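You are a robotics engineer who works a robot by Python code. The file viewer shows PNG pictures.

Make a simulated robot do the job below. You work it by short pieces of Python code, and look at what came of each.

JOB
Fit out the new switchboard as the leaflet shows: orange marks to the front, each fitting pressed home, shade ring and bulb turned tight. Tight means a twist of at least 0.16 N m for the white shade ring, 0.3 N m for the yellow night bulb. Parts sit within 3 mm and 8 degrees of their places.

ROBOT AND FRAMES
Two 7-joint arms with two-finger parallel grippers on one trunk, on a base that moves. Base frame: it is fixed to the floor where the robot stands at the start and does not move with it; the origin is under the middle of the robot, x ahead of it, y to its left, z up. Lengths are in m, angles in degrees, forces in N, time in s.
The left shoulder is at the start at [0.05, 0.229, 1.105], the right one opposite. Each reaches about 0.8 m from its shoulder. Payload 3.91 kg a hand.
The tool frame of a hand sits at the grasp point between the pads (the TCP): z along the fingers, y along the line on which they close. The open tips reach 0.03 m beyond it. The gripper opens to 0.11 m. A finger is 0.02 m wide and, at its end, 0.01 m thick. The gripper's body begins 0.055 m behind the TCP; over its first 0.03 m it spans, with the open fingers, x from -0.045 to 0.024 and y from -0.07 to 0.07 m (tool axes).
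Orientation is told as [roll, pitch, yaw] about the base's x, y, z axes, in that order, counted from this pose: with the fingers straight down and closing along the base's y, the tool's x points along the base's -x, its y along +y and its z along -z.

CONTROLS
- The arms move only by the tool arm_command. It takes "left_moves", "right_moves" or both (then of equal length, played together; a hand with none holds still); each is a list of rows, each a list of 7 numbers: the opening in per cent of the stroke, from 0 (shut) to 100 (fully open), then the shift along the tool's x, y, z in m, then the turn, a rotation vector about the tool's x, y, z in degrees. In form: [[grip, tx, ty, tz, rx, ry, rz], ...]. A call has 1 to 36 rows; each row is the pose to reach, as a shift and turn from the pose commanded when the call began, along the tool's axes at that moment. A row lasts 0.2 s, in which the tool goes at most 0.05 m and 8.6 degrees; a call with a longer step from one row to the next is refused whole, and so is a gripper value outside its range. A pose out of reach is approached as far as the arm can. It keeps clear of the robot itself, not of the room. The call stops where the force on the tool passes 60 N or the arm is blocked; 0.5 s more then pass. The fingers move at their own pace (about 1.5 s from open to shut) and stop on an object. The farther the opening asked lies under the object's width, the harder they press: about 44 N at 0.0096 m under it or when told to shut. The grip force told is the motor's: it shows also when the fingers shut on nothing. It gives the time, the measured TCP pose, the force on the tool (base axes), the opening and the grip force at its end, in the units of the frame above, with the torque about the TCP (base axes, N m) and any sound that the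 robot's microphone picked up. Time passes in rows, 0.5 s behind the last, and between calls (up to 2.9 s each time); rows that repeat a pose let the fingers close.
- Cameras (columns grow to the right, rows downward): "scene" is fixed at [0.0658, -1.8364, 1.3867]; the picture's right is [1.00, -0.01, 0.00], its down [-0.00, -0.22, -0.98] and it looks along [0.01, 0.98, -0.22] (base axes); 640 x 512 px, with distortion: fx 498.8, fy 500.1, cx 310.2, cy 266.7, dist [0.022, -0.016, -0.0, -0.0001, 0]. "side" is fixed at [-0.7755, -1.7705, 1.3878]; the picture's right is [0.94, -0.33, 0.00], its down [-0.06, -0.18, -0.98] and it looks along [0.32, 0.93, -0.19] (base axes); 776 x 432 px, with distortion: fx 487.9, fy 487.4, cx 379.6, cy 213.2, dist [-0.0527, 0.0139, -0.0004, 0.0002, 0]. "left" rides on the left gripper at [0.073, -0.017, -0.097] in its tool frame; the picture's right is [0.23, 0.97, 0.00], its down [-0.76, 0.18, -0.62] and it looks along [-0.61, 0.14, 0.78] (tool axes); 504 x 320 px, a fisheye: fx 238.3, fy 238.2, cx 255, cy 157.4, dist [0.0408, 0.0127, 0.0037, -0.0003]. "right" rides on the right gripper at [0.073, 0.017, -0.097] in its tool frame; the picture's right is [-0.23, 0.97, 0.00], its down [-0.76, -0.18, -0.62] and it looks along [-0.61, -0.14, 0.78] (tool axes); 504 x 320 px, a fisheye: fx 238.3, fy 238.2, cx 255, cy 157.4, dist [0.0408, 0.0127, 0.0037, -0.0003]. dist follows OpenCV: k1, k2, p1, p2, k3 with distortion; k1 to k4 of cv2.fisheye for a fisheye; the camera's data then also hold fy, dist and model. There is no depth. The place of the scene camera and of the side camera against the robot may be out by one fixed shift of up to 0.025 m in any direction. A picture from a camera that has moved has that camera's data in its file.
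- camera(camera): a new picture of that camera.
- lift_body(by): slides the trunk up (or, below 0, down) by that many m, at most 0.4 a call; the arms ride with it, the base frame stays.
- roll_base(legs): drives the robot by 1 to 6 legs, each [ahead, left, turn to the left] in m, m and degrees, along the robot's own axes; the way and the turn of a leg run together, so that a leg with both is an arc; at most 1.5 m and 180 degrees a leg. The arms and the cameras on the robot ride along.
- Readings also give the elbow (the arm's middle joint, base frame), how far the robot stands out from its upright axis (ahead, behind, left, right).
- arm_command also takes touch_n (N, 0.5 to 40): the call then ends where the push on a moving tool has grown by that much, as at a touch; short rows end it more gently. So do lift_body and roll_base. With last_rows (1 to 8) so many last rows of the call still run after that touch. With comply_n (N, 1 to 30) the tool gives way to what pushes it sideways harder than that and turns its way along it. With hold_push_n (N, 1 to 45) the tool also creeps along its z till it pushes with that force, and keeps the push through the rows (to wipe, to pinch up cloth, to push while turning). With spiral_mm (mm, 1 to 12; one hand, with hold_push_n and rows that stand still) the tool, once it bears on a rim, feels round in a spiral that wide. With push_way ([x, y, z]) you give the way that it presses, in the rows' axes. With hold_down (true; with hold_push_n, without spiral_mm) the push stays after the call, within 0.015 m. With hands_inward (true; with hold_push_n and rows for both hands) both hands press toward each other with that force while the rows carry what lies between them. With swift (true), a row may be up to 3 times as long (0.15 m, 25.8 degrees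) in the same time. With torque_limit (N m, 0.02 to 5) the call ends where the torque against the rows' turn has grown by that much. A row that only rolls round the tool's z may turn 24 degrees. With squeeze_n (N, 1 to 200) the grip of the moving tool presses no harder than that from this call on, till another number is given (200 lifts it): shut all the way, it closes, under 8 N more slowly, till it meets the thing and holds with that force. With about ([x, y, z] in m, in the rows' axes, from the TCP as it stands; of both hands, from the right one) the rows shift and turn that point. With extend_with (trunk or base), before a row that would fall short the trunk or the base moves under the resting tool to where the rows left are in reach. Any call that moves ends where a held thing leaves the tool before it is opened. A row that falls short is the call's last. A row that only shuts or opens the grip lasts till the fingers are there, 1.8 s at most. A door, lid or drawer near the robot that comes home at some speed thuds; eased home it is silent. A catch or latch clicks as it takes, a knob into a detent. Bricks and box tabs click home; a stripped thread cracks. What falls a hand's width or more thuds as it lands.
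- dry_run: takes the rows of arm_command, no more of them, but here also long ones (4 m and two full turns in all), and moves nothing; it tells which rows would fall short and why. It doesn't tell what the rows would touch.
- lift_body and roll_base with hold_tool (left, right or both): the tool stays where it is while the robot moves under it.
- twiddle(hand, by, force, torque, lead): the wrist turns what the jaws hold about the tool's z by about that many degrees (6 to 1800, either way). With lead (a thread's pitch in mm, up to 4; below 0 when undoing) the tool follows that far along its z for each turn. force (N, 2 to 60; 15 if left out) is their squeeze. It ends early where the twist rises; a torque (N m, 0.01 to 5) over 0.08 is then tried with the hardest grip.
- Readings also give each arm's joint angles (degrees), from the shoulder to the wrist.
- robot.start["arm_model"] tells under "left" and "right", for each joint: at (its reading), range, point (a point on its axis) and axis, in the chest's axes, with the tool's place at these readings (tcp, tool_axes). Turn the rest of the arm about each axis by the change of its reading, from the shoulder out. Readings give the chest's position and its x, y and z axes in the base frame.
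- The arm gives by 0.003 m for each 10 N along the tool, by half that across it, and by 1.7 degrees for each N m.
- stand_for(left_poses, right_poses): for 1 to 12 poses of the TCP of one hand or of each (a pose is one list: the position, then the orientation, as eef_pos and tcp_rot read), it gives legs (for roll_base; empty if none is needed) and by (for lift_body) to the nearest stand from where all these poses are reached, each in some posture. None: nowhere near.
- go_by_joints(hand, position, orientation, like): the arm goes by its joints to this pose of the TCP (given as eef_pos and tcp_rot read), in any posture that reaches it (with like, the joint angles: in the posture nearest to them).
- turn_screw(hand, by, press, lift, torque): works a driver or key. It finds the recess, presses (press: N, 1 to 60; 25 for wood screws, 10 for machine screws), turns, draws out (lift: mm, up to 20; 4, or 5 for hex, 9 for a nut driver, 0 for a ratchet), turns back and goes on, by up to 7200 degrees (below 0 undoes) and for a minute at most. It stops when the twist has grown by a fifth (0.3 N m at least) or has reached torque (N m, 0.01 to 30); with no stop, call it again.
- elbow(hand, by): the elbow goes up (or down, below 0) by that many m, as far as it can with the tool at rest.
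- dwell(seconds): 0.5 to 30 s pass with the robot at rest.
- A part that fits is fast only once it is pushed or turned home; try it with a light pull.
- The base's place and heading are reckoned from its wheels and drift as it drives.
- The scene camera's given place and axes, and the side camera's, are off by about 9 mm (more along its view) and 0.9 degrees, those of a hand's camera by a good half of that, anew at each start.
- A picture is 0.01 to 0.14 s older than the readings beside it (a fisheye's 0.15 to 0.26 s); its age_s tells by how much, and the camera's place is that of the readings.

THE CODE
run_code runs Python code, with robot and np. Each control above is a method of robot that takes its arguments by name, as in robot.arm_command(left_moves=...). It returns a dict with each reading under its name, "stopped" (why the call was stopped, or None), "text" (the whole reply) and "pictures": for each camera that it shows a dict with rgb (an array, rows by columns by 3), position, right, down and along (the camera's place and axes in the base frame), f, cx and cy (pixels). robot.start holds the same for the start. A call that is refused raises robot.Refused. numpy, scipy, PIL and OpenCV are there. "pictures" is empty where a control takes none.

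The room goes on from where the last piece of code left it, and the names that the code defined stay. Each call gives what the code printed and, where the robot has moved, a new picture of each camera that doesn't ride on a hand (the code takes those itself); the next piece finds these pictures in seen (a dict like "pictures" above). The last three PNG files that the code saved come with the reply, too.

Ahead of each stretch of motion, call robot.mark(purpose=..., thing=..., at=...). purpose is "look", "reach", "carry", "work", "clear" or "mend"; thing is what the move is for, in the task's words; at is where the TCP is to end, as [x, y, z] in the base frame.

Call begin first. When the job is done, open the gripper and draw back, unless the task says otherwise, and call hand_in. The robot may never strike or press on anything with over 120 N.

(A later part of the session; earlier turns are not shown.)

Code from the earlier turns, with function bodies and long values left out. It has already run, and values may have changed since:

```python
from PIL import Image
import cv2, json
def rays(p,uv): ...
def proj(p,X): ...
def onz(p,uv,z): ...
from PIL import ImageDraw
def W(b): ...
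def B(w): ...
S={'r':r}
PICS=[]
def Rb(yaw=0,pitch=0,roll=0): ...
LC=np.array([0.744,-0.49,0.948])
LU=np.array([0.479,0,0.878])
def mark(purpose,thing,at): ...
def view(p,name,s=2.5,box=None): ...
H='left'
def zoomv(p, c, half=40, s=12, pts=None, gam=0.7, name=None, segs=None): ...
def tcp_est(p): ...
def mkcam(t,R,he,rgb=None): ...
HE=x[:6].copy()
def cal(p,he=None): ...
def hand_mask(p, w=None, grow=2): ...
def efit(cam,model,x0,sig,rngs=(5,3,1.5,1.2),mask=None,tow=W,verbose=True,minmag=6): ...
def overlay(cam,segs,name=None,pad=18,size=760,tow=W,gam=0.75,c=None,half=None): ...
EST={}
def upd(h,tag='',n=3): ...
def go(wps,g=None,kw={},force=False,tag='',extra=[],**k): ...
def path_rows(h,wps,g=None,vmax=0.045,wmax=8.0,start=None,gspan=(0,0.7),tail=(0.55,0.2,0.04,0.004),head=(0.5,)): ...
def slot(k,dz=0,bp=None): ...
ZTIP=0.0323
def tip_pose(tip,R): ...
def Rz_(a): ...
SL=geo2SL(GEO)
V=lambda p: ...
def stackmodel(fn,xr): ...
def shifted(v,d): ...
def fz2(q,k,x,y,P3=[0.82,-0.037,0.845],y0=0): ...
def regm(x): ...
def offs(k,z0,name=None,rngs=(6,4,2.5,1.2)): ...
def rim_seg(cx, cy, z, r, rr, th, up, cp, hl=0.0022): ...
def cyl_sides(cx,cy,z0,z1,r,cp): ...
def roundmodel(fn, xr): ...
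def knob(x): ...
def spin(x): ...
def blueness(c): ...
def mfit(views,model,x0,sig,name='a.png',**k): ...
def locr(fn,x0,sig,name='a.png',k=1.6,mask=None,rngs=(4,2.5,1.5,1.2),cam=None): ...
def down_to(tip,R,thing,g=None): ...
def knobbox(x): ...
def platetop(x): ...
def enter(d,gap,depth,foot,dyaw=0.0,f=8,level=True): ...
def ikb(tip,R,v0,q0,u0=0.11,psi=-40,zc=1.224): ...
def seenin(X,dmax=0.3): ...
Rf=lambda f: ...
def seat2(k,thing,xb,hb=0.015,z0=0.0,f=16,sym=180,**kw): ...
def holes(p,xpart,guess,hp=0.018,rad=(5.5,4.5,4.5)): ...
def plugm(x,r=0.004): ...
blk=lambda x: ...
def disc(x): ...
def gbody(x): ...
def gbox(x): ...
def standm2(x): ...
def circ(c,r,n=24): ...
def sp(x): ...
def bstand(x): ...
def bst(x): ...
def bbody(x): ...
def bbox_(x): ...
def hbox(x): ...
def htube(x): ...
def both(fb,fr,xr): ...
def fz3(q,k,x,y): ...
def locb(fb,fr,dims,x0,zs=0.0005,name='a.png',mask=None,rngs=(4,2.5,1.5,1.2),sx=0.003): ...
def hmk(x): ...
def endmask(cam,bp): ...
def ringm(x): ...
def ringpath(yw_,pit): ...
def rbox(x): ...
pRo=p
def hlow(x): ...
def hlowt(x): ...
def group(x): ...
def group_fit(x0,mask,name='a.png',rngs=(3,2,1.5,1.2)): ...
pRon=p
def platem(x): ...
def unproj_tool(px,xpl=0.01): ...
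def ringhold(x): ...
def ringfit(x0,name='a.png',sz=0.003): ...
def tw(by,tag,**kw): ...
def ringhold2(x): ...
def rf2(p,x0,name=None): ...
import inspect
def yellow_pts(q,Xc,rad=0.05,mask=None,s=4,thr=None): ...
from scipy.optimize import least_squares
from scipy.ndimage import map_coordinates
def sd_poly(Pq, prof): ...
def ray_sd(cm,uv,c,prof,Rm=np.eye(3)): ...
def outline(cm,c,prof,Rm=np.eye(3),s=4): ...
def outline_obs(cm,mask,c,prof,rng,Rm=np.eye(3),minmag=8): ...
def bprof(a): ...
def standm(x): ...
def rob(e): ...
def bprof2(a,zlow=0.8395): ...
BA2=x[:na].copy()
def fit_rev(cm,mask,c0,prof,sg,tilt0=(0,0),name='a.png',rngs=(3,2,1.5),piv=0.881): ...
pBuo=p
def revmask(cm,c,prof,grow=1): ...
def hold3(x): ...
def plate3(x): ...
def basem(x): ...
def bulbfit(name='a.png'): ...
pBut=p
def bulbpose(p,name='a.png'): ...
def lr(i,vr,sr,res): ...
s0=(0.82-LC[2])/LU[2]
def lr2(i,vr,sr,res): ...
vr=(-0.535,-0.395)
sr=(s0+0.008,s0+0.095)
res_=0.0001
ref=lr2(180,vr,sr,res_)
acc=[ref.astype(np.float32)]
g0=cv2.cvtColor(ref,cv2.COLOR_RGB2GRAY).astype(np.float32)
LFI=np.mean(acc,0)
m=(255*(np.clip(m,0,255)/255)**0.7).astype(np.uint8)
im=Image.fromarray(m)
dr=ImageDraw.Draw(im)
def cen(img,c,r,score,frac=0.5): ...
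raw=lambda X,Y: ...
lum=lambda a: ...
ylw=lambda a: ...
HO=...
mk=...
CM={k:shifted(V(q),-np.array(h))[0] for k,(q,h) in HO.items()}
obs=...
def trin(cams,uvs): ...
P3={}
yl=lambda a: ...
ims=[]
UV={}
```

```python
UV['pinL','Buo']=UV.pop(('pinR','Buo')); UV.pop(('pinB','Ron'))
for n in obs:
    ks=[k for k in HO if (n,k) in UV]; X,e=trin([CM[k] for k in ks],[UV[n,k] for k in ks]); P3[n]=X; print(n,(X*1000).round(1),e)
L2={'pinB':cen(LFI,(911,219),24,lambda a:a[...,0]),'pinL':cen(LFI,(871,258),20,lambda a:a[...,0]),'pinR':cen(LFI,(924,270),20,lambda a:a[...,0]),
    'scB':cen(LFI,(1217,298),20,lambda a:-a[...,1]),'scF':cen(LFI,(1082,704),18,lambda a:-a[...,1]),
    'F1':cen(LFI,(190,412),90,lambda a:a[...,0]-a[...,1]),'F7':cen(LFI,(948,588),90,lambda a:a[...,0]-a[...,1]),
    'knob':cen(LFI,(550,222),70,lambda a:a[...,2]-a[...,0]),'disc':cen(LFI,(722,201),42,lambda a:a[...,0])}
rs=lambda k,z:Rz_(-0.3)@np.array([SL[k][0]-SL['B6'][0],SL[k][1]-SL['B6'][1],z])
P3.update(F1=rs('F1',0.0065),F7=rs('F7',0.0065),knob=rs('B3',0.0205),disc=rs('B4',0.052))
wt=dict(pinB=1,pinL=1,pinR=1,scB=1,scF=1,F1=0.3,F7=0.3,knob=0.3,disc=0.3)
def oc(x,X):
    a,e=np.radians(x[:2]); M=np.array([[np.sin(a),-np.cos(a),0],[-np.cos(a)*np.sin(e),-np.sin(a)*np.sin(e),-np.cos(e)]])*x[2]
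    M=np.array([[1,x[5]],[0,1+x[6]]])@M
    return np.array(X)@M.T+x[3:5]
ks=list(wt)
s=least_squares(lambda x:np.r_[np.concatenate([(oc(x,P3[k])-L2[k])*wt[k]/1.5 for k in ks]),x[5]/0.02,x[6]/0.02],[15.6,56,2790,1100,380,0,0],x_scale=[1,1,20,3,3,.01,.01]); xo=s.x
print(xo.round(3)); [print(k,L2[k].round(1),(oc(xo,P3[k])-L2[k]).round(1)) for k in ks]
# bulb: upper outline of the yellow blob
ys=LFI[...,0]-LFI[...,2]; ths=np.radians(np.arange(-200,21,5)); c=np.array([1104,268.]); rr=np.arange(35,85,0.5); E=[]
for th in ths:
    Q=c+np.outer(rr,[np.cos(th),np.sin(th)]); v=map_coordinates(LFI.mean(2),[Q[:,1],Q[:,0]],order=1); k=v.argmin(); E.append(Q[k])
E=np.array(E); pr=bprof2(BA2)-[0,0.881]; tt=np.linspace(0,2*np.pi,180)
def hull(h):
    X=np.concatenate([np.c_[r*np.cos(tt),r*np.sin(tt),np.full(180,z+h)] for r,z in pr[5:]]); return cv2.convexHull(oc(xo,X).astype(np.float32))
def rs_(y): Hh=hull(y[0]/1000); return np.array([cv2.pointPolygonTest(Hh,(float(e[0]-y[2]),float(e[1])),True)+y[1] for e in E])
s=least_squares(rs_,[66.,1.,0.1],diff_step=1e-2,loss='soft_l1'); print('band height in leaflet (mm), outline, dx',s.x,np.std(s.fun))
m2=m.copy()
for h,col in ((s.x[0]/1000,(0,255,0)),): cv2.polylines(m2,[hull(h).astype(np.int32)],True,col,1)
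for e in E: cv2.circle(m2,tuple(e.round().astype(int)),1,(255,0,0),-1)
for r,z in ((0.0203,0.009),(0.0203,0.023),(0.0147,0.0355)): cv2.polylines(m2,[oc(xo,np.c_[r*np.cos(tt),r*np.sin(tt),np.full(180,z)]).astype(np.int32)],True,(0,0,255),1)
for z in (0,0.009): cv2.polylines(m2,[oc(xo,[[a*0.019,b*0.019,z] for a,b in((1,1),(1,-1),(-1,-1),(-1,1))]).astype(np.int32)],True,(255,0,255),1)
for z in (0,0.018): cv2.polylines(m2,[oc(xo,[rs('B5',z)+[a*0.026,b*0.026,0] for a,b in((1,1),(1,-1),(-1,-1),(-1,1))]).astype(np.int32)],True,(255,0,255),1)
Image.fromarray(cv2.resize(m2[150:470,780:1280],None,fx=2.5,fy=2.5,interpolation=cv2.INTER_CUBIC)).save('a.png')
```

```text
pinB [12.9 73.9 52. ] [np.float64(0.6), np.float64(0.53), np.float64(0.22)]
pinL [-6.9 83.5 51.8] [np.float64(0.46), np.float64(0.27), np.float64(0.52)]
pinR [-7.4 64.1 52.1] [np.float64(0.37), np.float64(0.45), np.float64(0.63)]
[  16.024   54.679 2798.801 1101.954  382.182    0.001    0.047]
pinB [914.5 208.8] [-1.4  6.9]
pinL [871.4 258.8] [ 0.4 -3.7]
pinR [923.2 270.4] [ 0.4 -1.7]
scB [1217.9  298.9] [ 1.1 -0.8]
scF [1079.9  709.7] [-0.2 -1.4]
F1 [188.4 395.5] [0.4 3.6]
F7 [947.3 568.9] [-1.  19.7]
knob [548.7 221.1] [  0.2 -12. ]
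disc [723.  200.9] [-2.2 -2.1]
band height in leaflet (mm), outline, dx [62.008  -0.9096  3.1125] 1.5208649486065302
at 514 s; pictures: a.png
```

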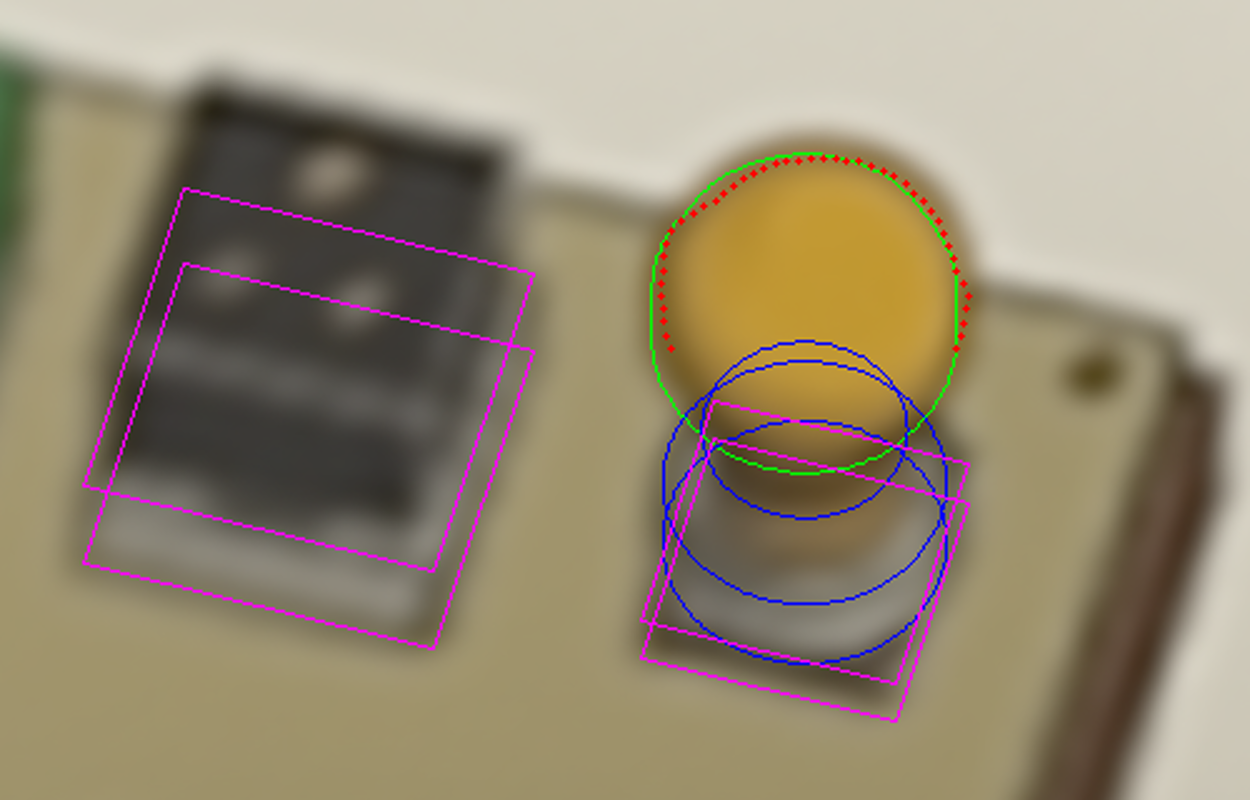

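```python
def peak(img,c,r,score,sg=4):
    sc=cv2.GaussianBlur(score(img.astype(np.float32)),(0,0),sg)-cv2.GaussianBlur(score(img.astype(np.float32)),(0,0),sg*2.2); x0,y0=int(c[0])-r,int(c[1])-r; w=sc[y0:y0+2*r+1,x0:x0+2*r+1]; k=np.unravel_index(w.argmax(),w.shape); return np.array([x0+k[1],y0+k[0]],float)
L2.update(pinB=peak(LFI,(911,219),10,lambda a:a[...,0],6),pinL=peak(LFI,(871,258),10,lambda a:a[...,0],6),pinR=peak(LFI,(924,270),10,lambda a:a[...,0],6),scB=peak(LFI,(1217,298),8,lambda a:-a[...,1],6),scF=peak(LFI,(1082,704),8,lambda a:-a[...,1],6),
          F1=np.array([190,412.]),F7=np.array([948,588.]))
P3.update(F1=rs('F1',0.0048),F7=rs('F7',0.0048),knob=rs('B3',0.0188),disc=rs('B4',0.051))
wt=dict(pinB=1,pinL=1,pinR=1,scB=1,scF=1,F1=0.5,F7=0.5,knob=0.3,disc=0.5); ks=list(wt)
s=least_squares(lambda x:np.r_[np.concatenate([(oc(x,P3[k])-L2[k])*wt[k]/1.5 for k in ks]),x[5]/0.02,x[6]/0.02],[15.6,56,2790,1100,380,0,0],x_scale=[1,1,20,3,3,.01,.01]); xo=s.x
print(xo.round(3)); [print(k,L2[k].round(1),(oc(xo,P3[k])-L2[k]).round(1)) for k in ks]
for nm,ch in (('R-B',LFI[...,0]-LFI[...,2]),('ratio',(LFI[...,0]-LFI[...,2])/(LFI[...,0]+LFI[...,2]))):
    E=[]
    for th in np.radians(np.arange(-195,16,5)):
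        Q=c+np.outer(rr,[np.cos(th),np.sin(th)]); v=map_coordinates(cv2.GaussianBlur(ch,(0,0),2),[Q[:,1],Q[:,0]],order=3); k=np.gradient(v).argmin(); E.append(Q[k])
    E=np.array(E)
    def rs_(y): Hh=hull(y[0]/1000); return np.array([cv2.pointPolygonTest(Hh,(float(e[0]-(y[2]-10)),float(e[1])),True)-(y[1]-10) for e in E])
    s=least_squares(rs_,[66.,12.,10.],diff_step=1e-2,loss='soft_l1'); print(nm,'band height in leaflet (mm), inset, dx',s.x-[0,10,10],np.std(s.fun))
m2=m.copy()
cv2.polylines(m2,[hull(s.x[0]/1000).astype(np.int32)],True,(0,255,0),1)
for e in E: cv2.circle(m2,tuple(e.round().astype(int)),1,(255,0,0),-1)
for r,z in ((0.0203,0.009),(0.0203,0.023),(0.0147,0.0355)): cv2.polylines(m2,[oc(xo,np.c_[r*np.cos(tt),r*np.sin(tt),np.full(180,z)]).astype(np.int32)],True,(0,0,255),1)
for z in (0,0.009): cv2.polylines(m2,[oc(xo,[[a*0.019,b*0.019,z] for a,b in((1,1),(1,-1),(-1,-1),(-1,1))]).astype(np.int32)],True,(255,0,255),1)
for z in (0,0.018): cv2.polylines(m2,[oc(xo,[rs('B5',z)+[a*0.026,b*0.026,0] for a,b in((1,1),(1,-1),(-1,-1),(-1,1))]).astype(np.int32)],True,(255,0,255),1)
cv2.polylines(m2,[oc(xo,[rs('B5',0.051)+[a*0.0235,b*0.0235,0] for a,b in((1,1),(1,-1),(-1,-1),(-1,1))]).astype(np.int32)],True,(0,255,255),1)
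Image.fromarray(cv2.resize(m2[150:470,780:1280],None,fx=2.5,fy=2.5,interpolation=cv2.INTER_CUBIC)).save('a.png')
```

```text
[  15.371   54.568 2792.829 1100.857  381.953   -0.004    0.035]
pinB [911. 221.] [ 1.2 -1.6]
pinL [872. 259.] [-0.6 -0.4]
pinR [923. 270.] [0.2 1.5]
scB [1217.  298.] [-0. -0.]
scF [1081.  704.] [ 0.2 -0.6]
F1 [190. 412.] [-0.  -1.8]
F7 [948. 588.] [-0.7  1.5]
knob [548.7 221.1] [-0.6 -1.6]
disc [723.  200.9] [-2.7  5.4]
R-B band height in leaflet (mm), inset, dx [66.5757  5.6011  4.4178] 1.1372615432866433
ratio band height in leaflet (mm), inset, dx [63.2146 -2.9167  3.0085] 1.1228362673376444
at 514 s; pictures: a.png
```

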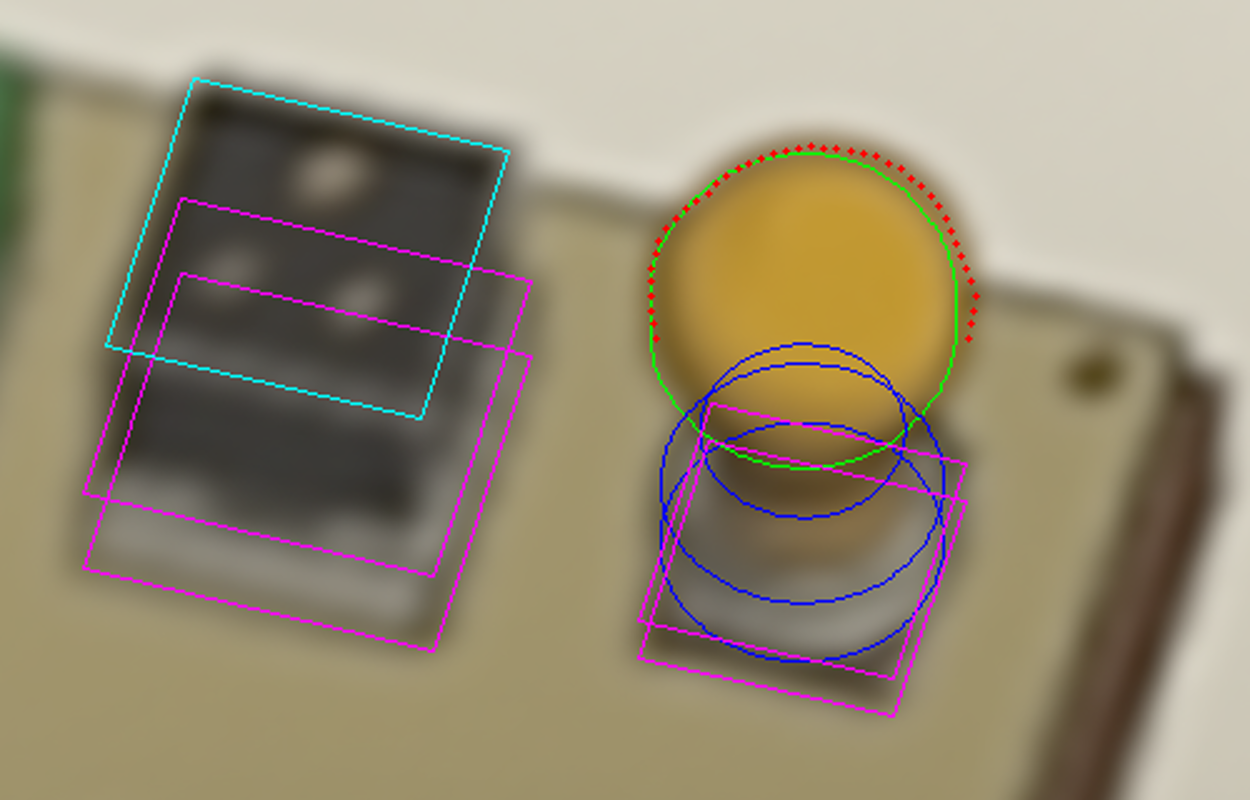

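```python
from scipy.special import ndtr
def outline_r(img,c,angs,r0,span=22,gam=1.0):
    rr=np.arange(-span,span+0.1,1.0); I=[]
    for th in angs:
        Q=c+np.outer(r0+rr,[np.cos(th),np.sin(th)]); I.append(np.stack([map_coordinates(img[...,k],[Q[:,1],Q[:,0]],order=1) for k in range(3)],-1))
    I=(np.array(I)/255)**gam
    def cost(i,d,w,sg):
        a=ndtr((d-w/2-rr)/sg); b=ndtr((rr-d-w/2)/sg); A=np.c_[a,a*(rr-d),b]; y=I[i]-np.outer(1-a-b,[0.12**gam]*3)
        k=np.linalg.lstsq(A,y,rcond=None)[0]; return ((A@k-y)**2).sum()
    best=None; ds=np.arange(-12,12.1,0.5)
    for w in (2,3,4,5,6,8):
        for sg in (4,5,6,7):
            C=np.array([[cost(i,d,w,sg) for d in ds] for i in range(len(angs))]); tot=C.min(1).sum()
            if best is None or tot<best[0]: best=(tot,w,sg,ds[C.argmin(1)])
    return best
angs=np.radians(np.r_[np.arange(-196,-165,8),np.arange(-135,-15,8),np.arange(6,24,8)])
for gam in (1.0,2.2):
    tot,w,sg_,dd=outline_r(LFI,c,angs,61,gam=gam); E=c+np.c_[np.cos(angs),np.sin(angs)]*(61+dd)[:,None]
    s=least_squares(rs_,[66.,12.,10.],diff_step=1e-2,loss='soft_l1'); print(gam,w,sg_,'band height, inset, dx',(s.x-[0,10,10]).round(2),np.std(s.fun).round(2)); print(dd)
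    s2=least_squares(lambda y:rs_([y[0],10,y[1]]),[66.,10.],diff_step=1e-2,loss='soft_l1'); print('   no inset',(s2.x-[0,10]).round(2),np.std(s2.fun).round(2))
```

```text
1.0 2 5 band height, inset, dx [65.2  -3.57  3.38] 1.03
[5.  4.5 4.  4.  1.5 1.5 1.5 1.5 1.5 2.  2.  2.5 3.  4.  4.5 5.  5.5 5.5 5.  3.5 4.5 5.5]
   no inset [67.53  4.97] 2.27
2.2 2 5 band height, inset, dx [66.03 -4.05  3.19] 1.11
[5.5 5.  4.5 4.5 3.5 3.5 3.5 3.5 3.5 3.5 4.  4.  4.5 5.5 6.  6.5 7.  7.  6.5 3.  4.5 5.5]
   no inset [68.66  4.76] 2.44
at 514 s; pictures: none, as the robot has not moved
```

```python
t0,R0n=EST[H]; tp=B(t0+R0n@[0,0,ZTIP]); print(tp)
wps=[tip_pose([tp[0],tp[1],0.98],Rb(88)),tip_pose([0.555,-0.635,1.005],Rb(66,-3)),tip_pose([0.435,-0.56,1.0],Rb(8,-22))]
rows=path_rows(H,wps,100.,start=EST[H],gspan=(0.25,0.8)); print(len(rows),robot.dry_run(left_moves=rows)['text'])
c=mkcam(*wps[-1],HE,pBut['rgb']); hm_=hand_mask(pBut,w=0.11)
for nm,X in dict(bulbtop=[0.593,-0.651,0.957],neck=[0.593,-0.651,0.905],B1=[0.594,-0.34,0.89],F1=[0.49,-0.34,0.875],F7=[0.49,-0.622,0.875],B4=[0.594,-0.508,0.92],stand=[0.725,-0.152,0.84]).items():
    uv=proj(c,W([X]))[0]; print(nm,uv.round(),hm_[int(np.clip(uv[1],0,319)),int(np.clip(uv[0],0,503))])
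print(B(c['position']))
```

```text
[ 0.5923 -0.6516  0.9236]
16 every row is in reach
bulbtop [149. 150.] True
neck [161. 117.] True
B1 [351. 161.] True
F1 [392. 122.] False
F7 [198.  49.] False
B4 [259. 152.] False
stand [371. 183.] True
[ 0.3218 -0.5968  1.0935]
at 514 s; pictures: scene, side
```

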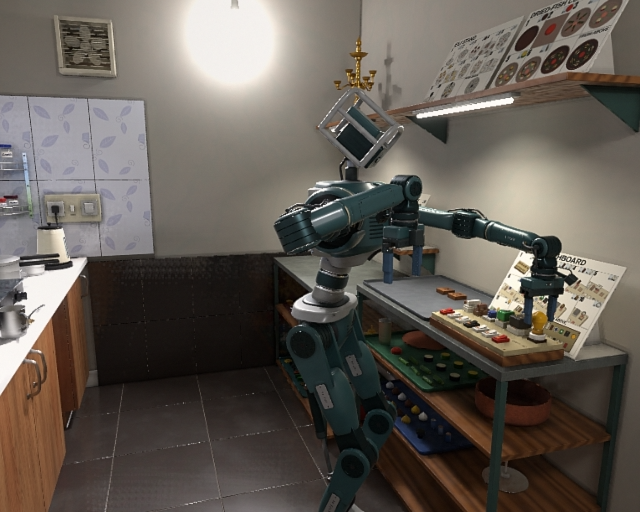

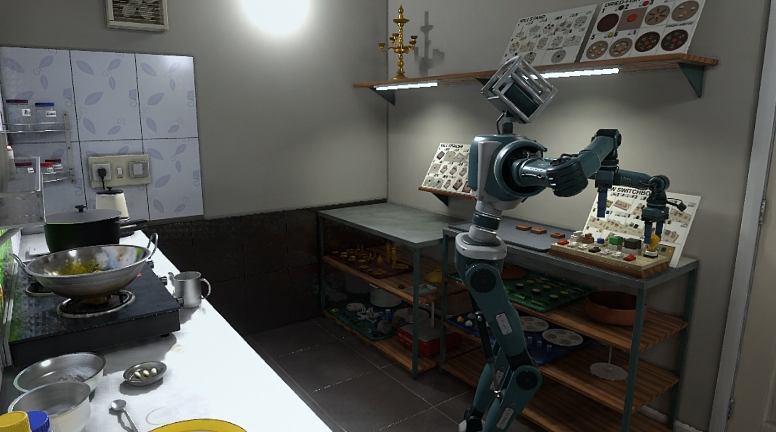

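```python
hm_=hand_mask(pBut,w=0.11,grow=4)
KP=[[0.593,-0.651+dv,z] for z in (0.875,0.905,0.935,0.955) for dv in (-0.022,0,0.022)]+[list(slot(k,0.01)) for k in SL]+[list(slot(k,0.04)) for k in SL if k[0]=='B']
KP=np.array(KP); rg=np.random.default_rng(0); best=[]
for _ in range(9000):
    tip=[rg.uniform(0.40,0.50),rg.uniform(-0.68,-0.48),rg.uniform(0.96,1.06)]; yw=rg.uniform(-15,50); pt=rg.uniform(-38,0)
    c=mkcam(*tip_pose(tip,Rb(yw,pt)),HE,pBut['rgb']); uv=proj(c,W(KP)); ok=(uv[:,0]>6)&(uv[:,0]<497)&(uv[:,1]>8)&(uv[:,1]<312)
    ok&=~hm_[np.clip(uv[:,1],0,319).astype(int),np.clip(uv[:,0],0,503).astype(int)]
    cp=B(c['position']); dv=cp-[0.593,-0.651,0.905]; el=np.degrees(np.arctan2(dv[2],np.hypot(*dv[:2])))
    best.append(((~ok[:12]).sum()*3+(~ok[12:]).sum()+el/15+np.linalg.norm(dv)*8,(~ok).sum(),np.round(tip,3).tolist(),round(yw),round(pt),round(el),round(np.linalg.norm(dv),3)))
best.sort(key=lambda b:b[0]); [print(b) for b in best[:12]];
```

```text
(np.float64(3.911477903129828), np.int64(0), [0.417, -0.588, 0.965], 49, -38, 25, np.float64(0.283))
(np.float64(4.022783905383109), np.int64(0), [0.423, -0.542, 0.966], 38, -35, 25, np.float64(0.293))
(np.float64(4.11176583276601), np.int64(0), [0.477, -0.615, 0.968], -3, -33, 28, np.float64(0.283))
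(np.float64(4.217113168738356), np.int64(0), [0.494, -0.613, 0.97], -1, -31, 31, np.float64(0.269))
(np.float64(4.282983060326768), np.int64(0), [0.404, -0.58, 0.98], 46, -34, 28, np.float64(0.304))
(np.float64(4.2829937844944155), np.int64(0), [0.414, -0.549, 0.981], 36, -35, 27, np.float64(0.311))
(np.float64(4.3005521051135345), np.int64(0), [0.454, -0.6, 0.987], -13, -37, 26, np.float64(0.318))
(np.float64(4.336083608376093), np.int64(0), [0.425, -0.544, 0.973], 40, -29, 30, np.float64(0.292))
(np.float64(4.342675302385968), np.int64(0), [0.408, -0.512, 0.982], 29, -35, 25, np.float64(0.331))
(np.float64(4.377136699066691), np.int64(0), [0.436, -0.613, 0.986], -9, -35, 26, np.float64(0.33))
(np.float64(4.401613709163686), np.int64(0), [0.415, -0.558, 0.987], -9, -38, 23, np.float64(0.36))
(np.float64(4.408264609637194), np.int64(0), [0.497, -0.669, 0.995], 41, -37, 34, np.float64(0.269))
at 514 s; pictures: none, as the robot has not moved
```

```python
wps=[tip_pose([tp[0],tp[1],0.98],Rb(88)),tip_pose([0.55,-0.625,1.0],Rb(76,-6)),tip_pose([0.425,-0.544,0.978],Rb(40,-30))]
mark('clear','yellow night bulb',wps[-1][0])
p=go(wps,g=100.,gspan=(0.25,0.8),tag='final',kw=dict(squeeze_n=200)); pFin=upd(H,'final',n=8)
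view(pFin,'a.png',3)
```

```text
t=516.4 uvz [ 0.4129 -0.5537  1.0062] rpy [  0.1 -29.9  39.9] F [-0.3 -0.2  1.1] T [ 0.01 -0.02  0.  ] w 0.1079 g 0.0 q [100, -3, -109, 90, -85, 100, -10] zc 1.22 ('err', [0.2, 0.7, 0.2])
   >> left joints allow a turn about the tool's z of: [160.0, -180.0]
at 516 s; pictures: scene, side, a.png
```

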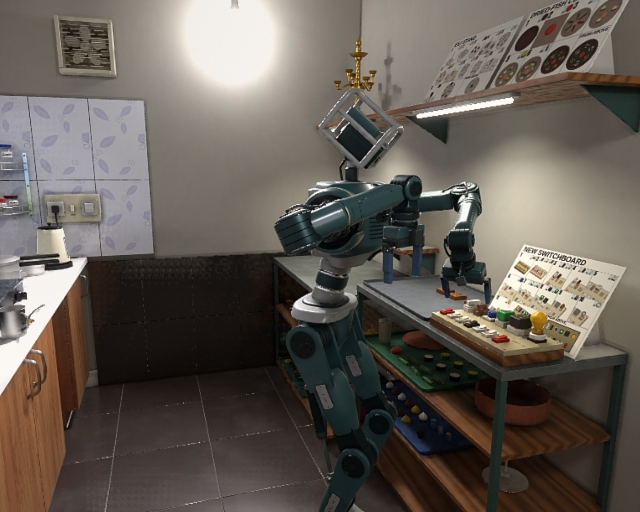

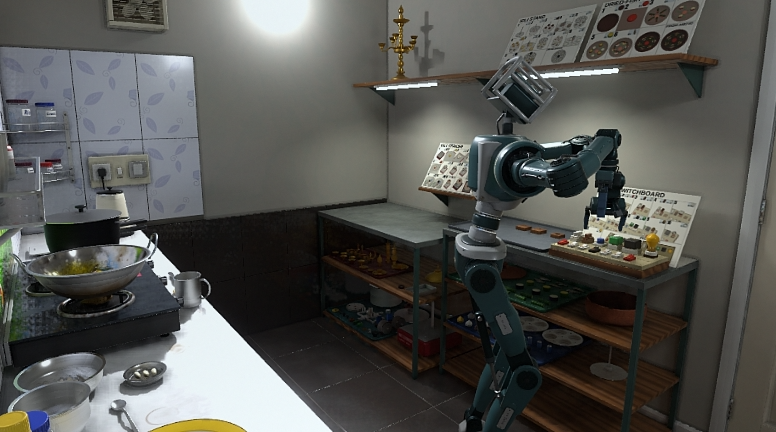

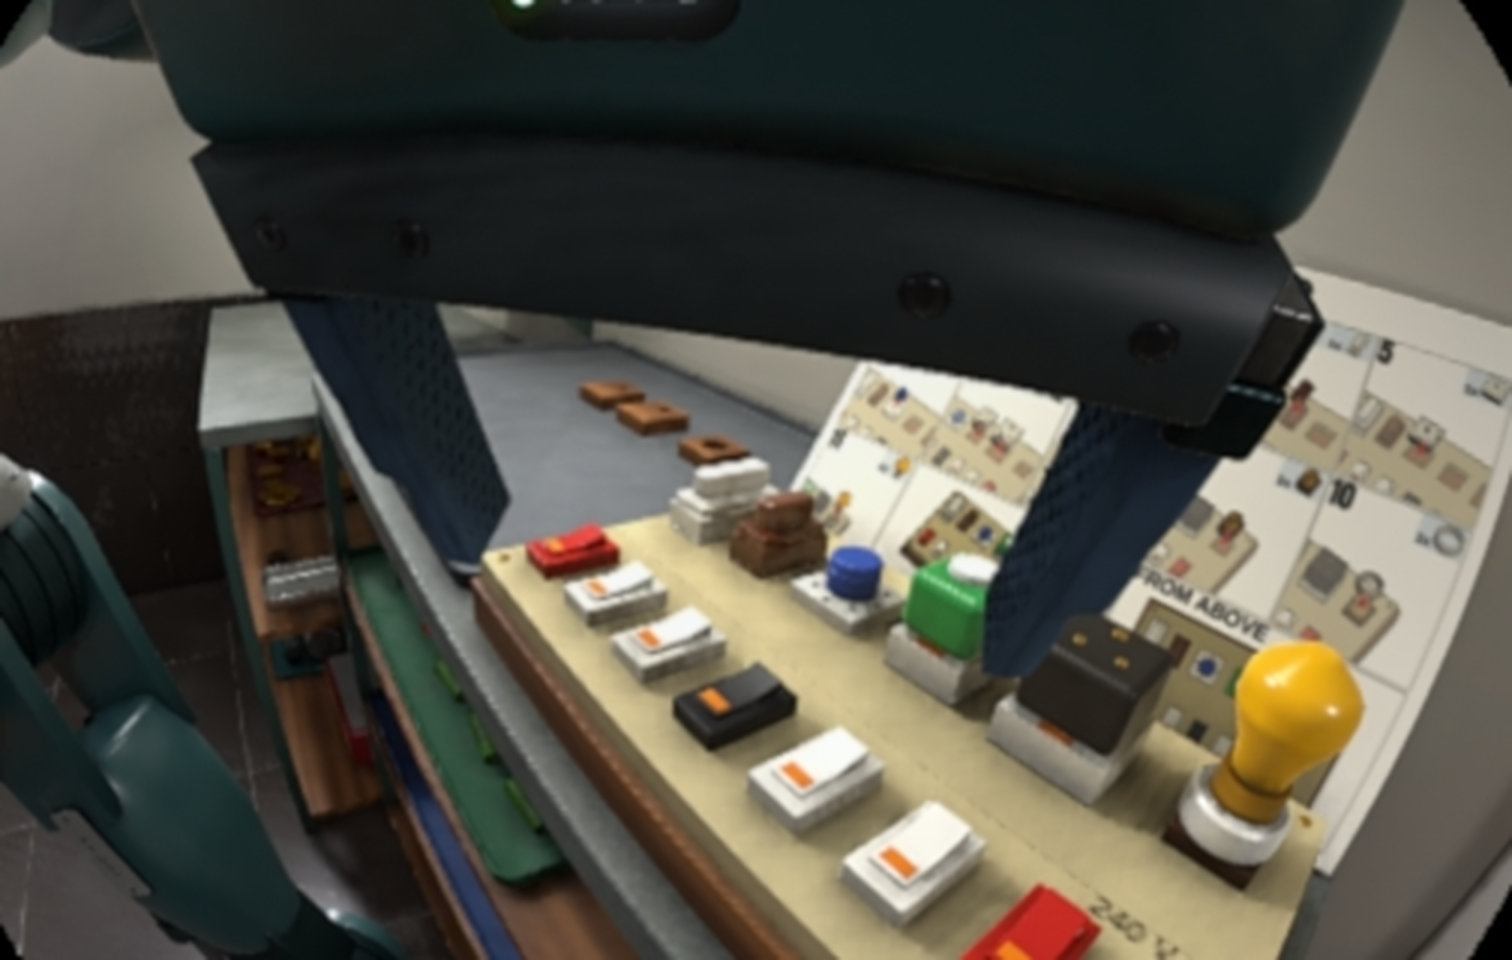

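```python
cam=S['cam']; cp=B(cam['position']); mk=S['mask']
xg=group_fit([0.593,-0.651,0.8668,-0.3],mk,name=None,rngs=(4,3,2,1.5,1.2))
mm=both(plate3,lambda x:hold3(x)[:4],xg); xh=efit(cam,lambda x:mm(x,cp),xg,[0.0005,0.001,0.002,0.5],mask=mk,rngs=(3,2,1.5,1.2))
up=bprof2(BA2)[3:].copy(); up=np.r_[[[1e-5,0.851],[0.0113,0.8511]],up[1:]]
xbf=fit_rev(cam,mk,[xh[0],xh[1],xh[2]+0.068-0.881],up,[0.0004,0.001,0.003,0.3,0.3],name=None)
print('band - holder',((np.r_[xbf[:2],0.881+xbf[2]]-xh[:3])*1000).round(2))
O=outline(cam,xbf[:3],up)[0]; L=[proj(cam,W(np.linspace(a,b,6))) for a,b in mm(xh,cp)]
a,_=zoomv(cam,(504-422,320-253),half=(40,48),s=9,gam=0.7); b,_=zoomv(cam,(504-422,320-253),half=(40,48),s=9,segs=L+[O],gam=0.7); Image.fromarray(np.hstack([a,b])).save('a.png')
def allg(x):
    bp=np.r_[x[:3]-Rz_(x[3])@[SL['B6'][0],SL['B6'][1],0],x[3],0,0]; o=group(x)
    s=slot('B1',0,bp); o.append((s[0],s[1],s[2],s[2]+0.016,0.0644,0.0322,x[3],0,'a'))
    for k in ('F1','F2','F3','F4'):
        s=slot(k,0,bp); o.append((s[0],s[1],s[2],s[2]+0.009,0.044,0.026,x[3],0,'a')); o.append((s[0],s[1],s[2]+0.009,s[2]+0.015,0.034,0.018,x[3],0,'x'))
    return o
ma=stackmodel(allg,xg); xa=efit(cam,lambda x:ma(x,cp),xg,[0.003,0.003,0.003,0.4],mask=mk,rngs=(3,2,1.5,1.2))
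overlay(cam,ma(xa,cp),'b.png',size=1700,c=(504-305,320-232),half=(150,88));
zoomv(cam,(504-255,320-190),half=(85,50),s=9,gam=0.7,name='c.png');
```

```text
fit [ 0.5919 -0.6507  0.8673 -0.4585] n 295 rms 0.45 per edge 
fit [ 0.5919 -0.6508  0.8674 -0.5856] n 96 rms 0.4 per edge 
fit [ 0.5916 -0.6508  0.0533 -0.0128  0.0561] n 88 rms px 0.39
band - holder [-0.28  0.02 66.99]
fit [ 0.5919 -0.6507  0.8673 -0.4851] n 417 rms 0.42 per edge
at 516 s; pictures: a.png, b.png, c.png
```

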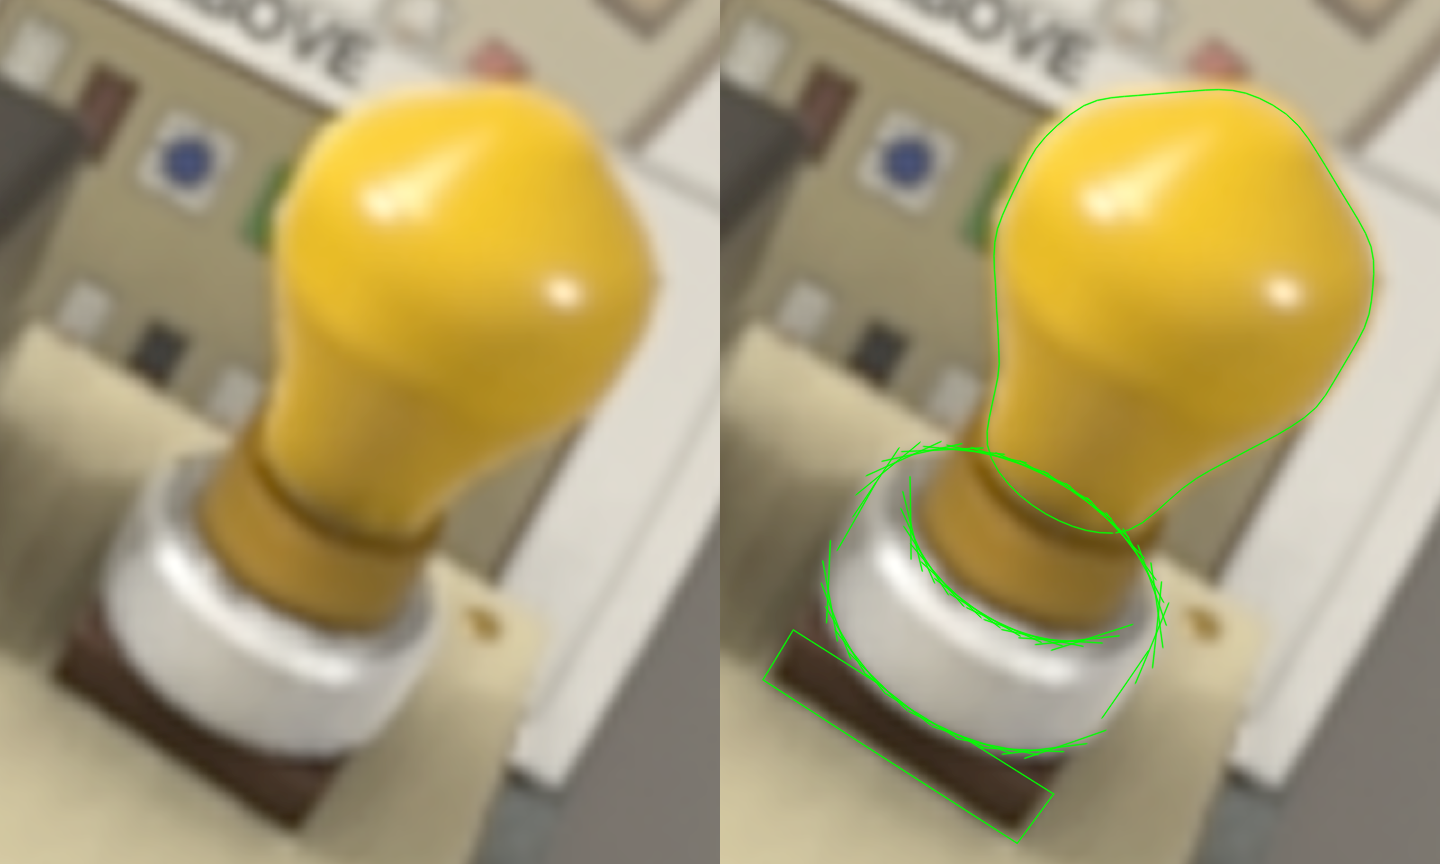

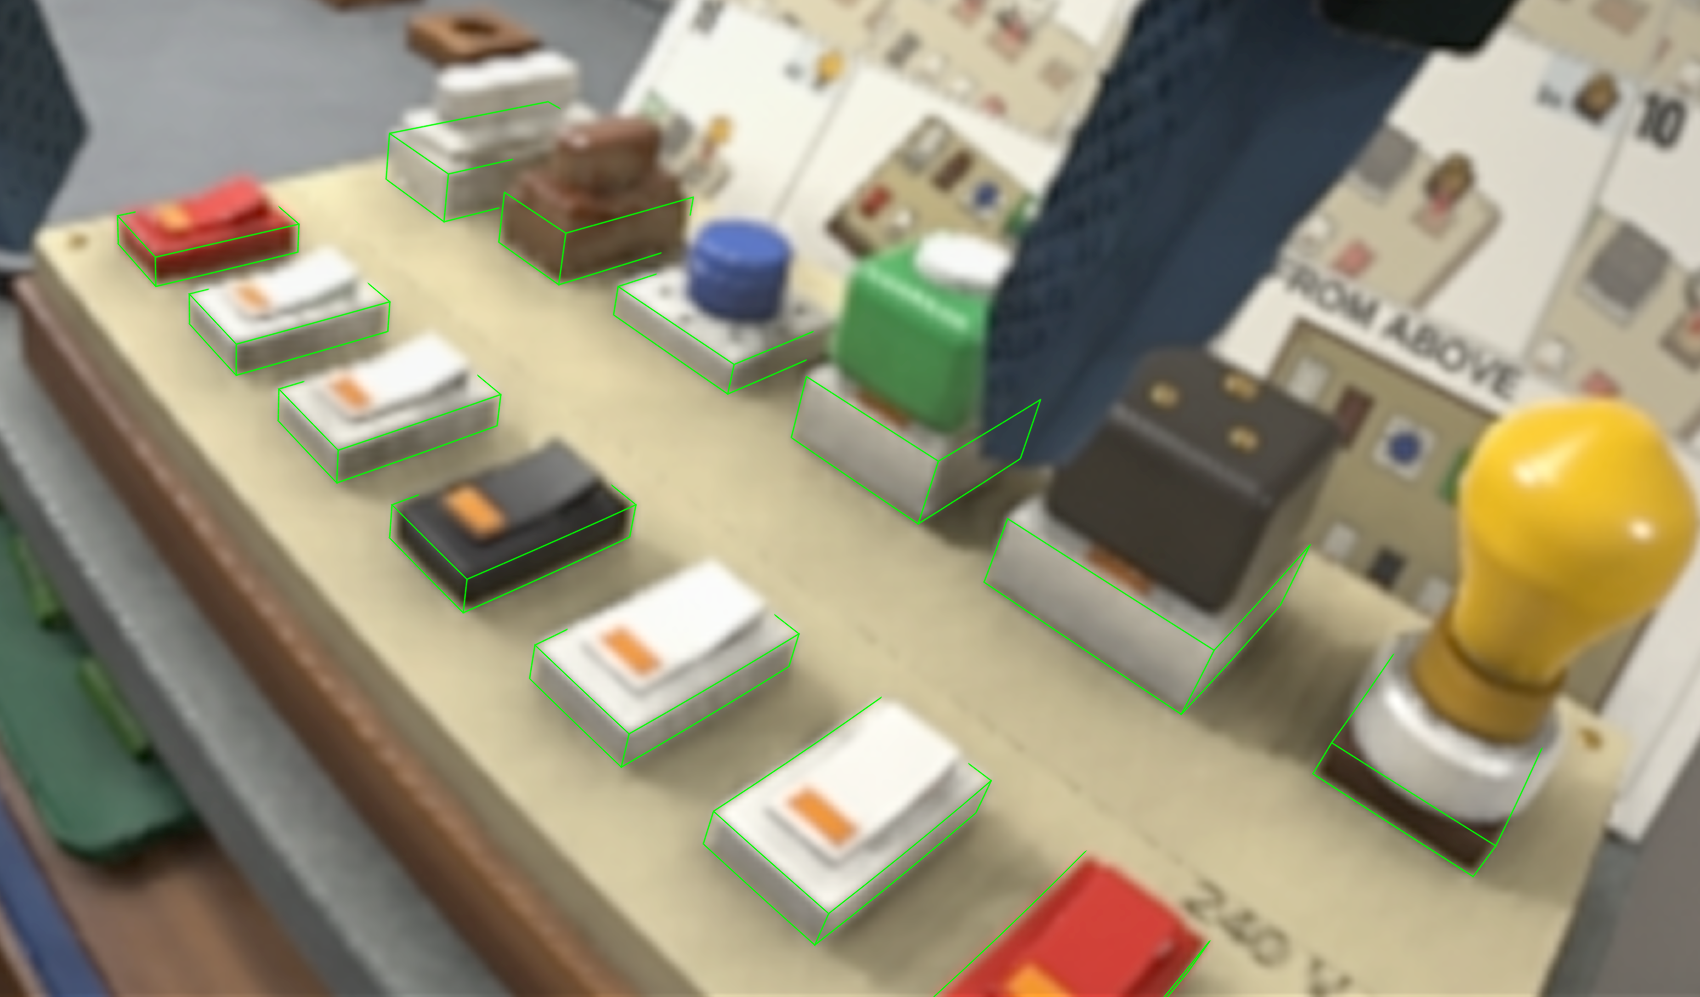

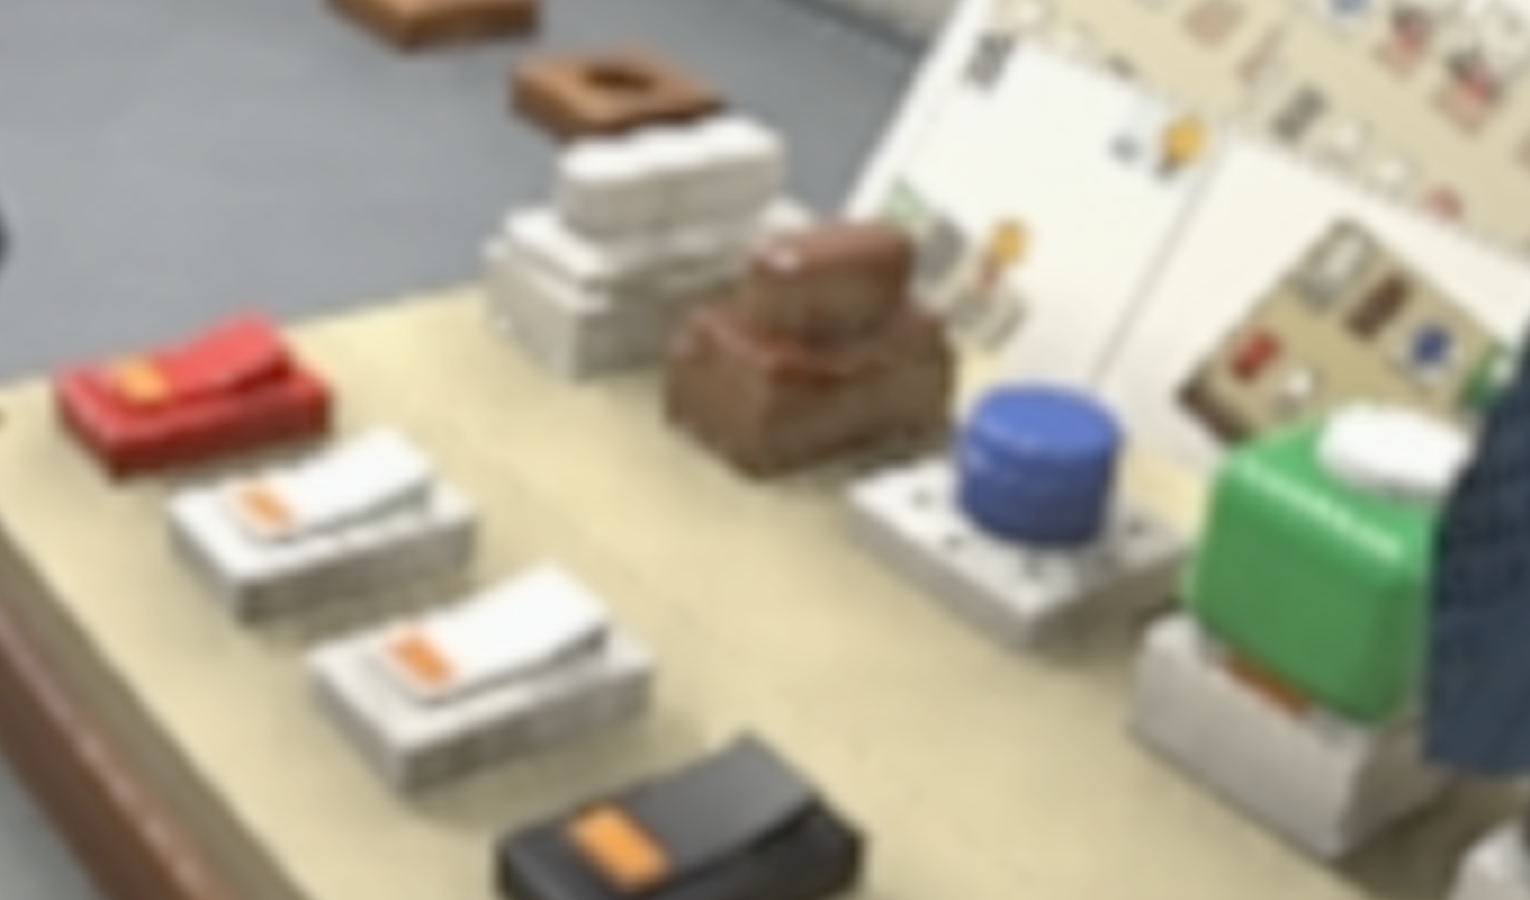

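Request:
hand_in()

```text
Handed in.
```

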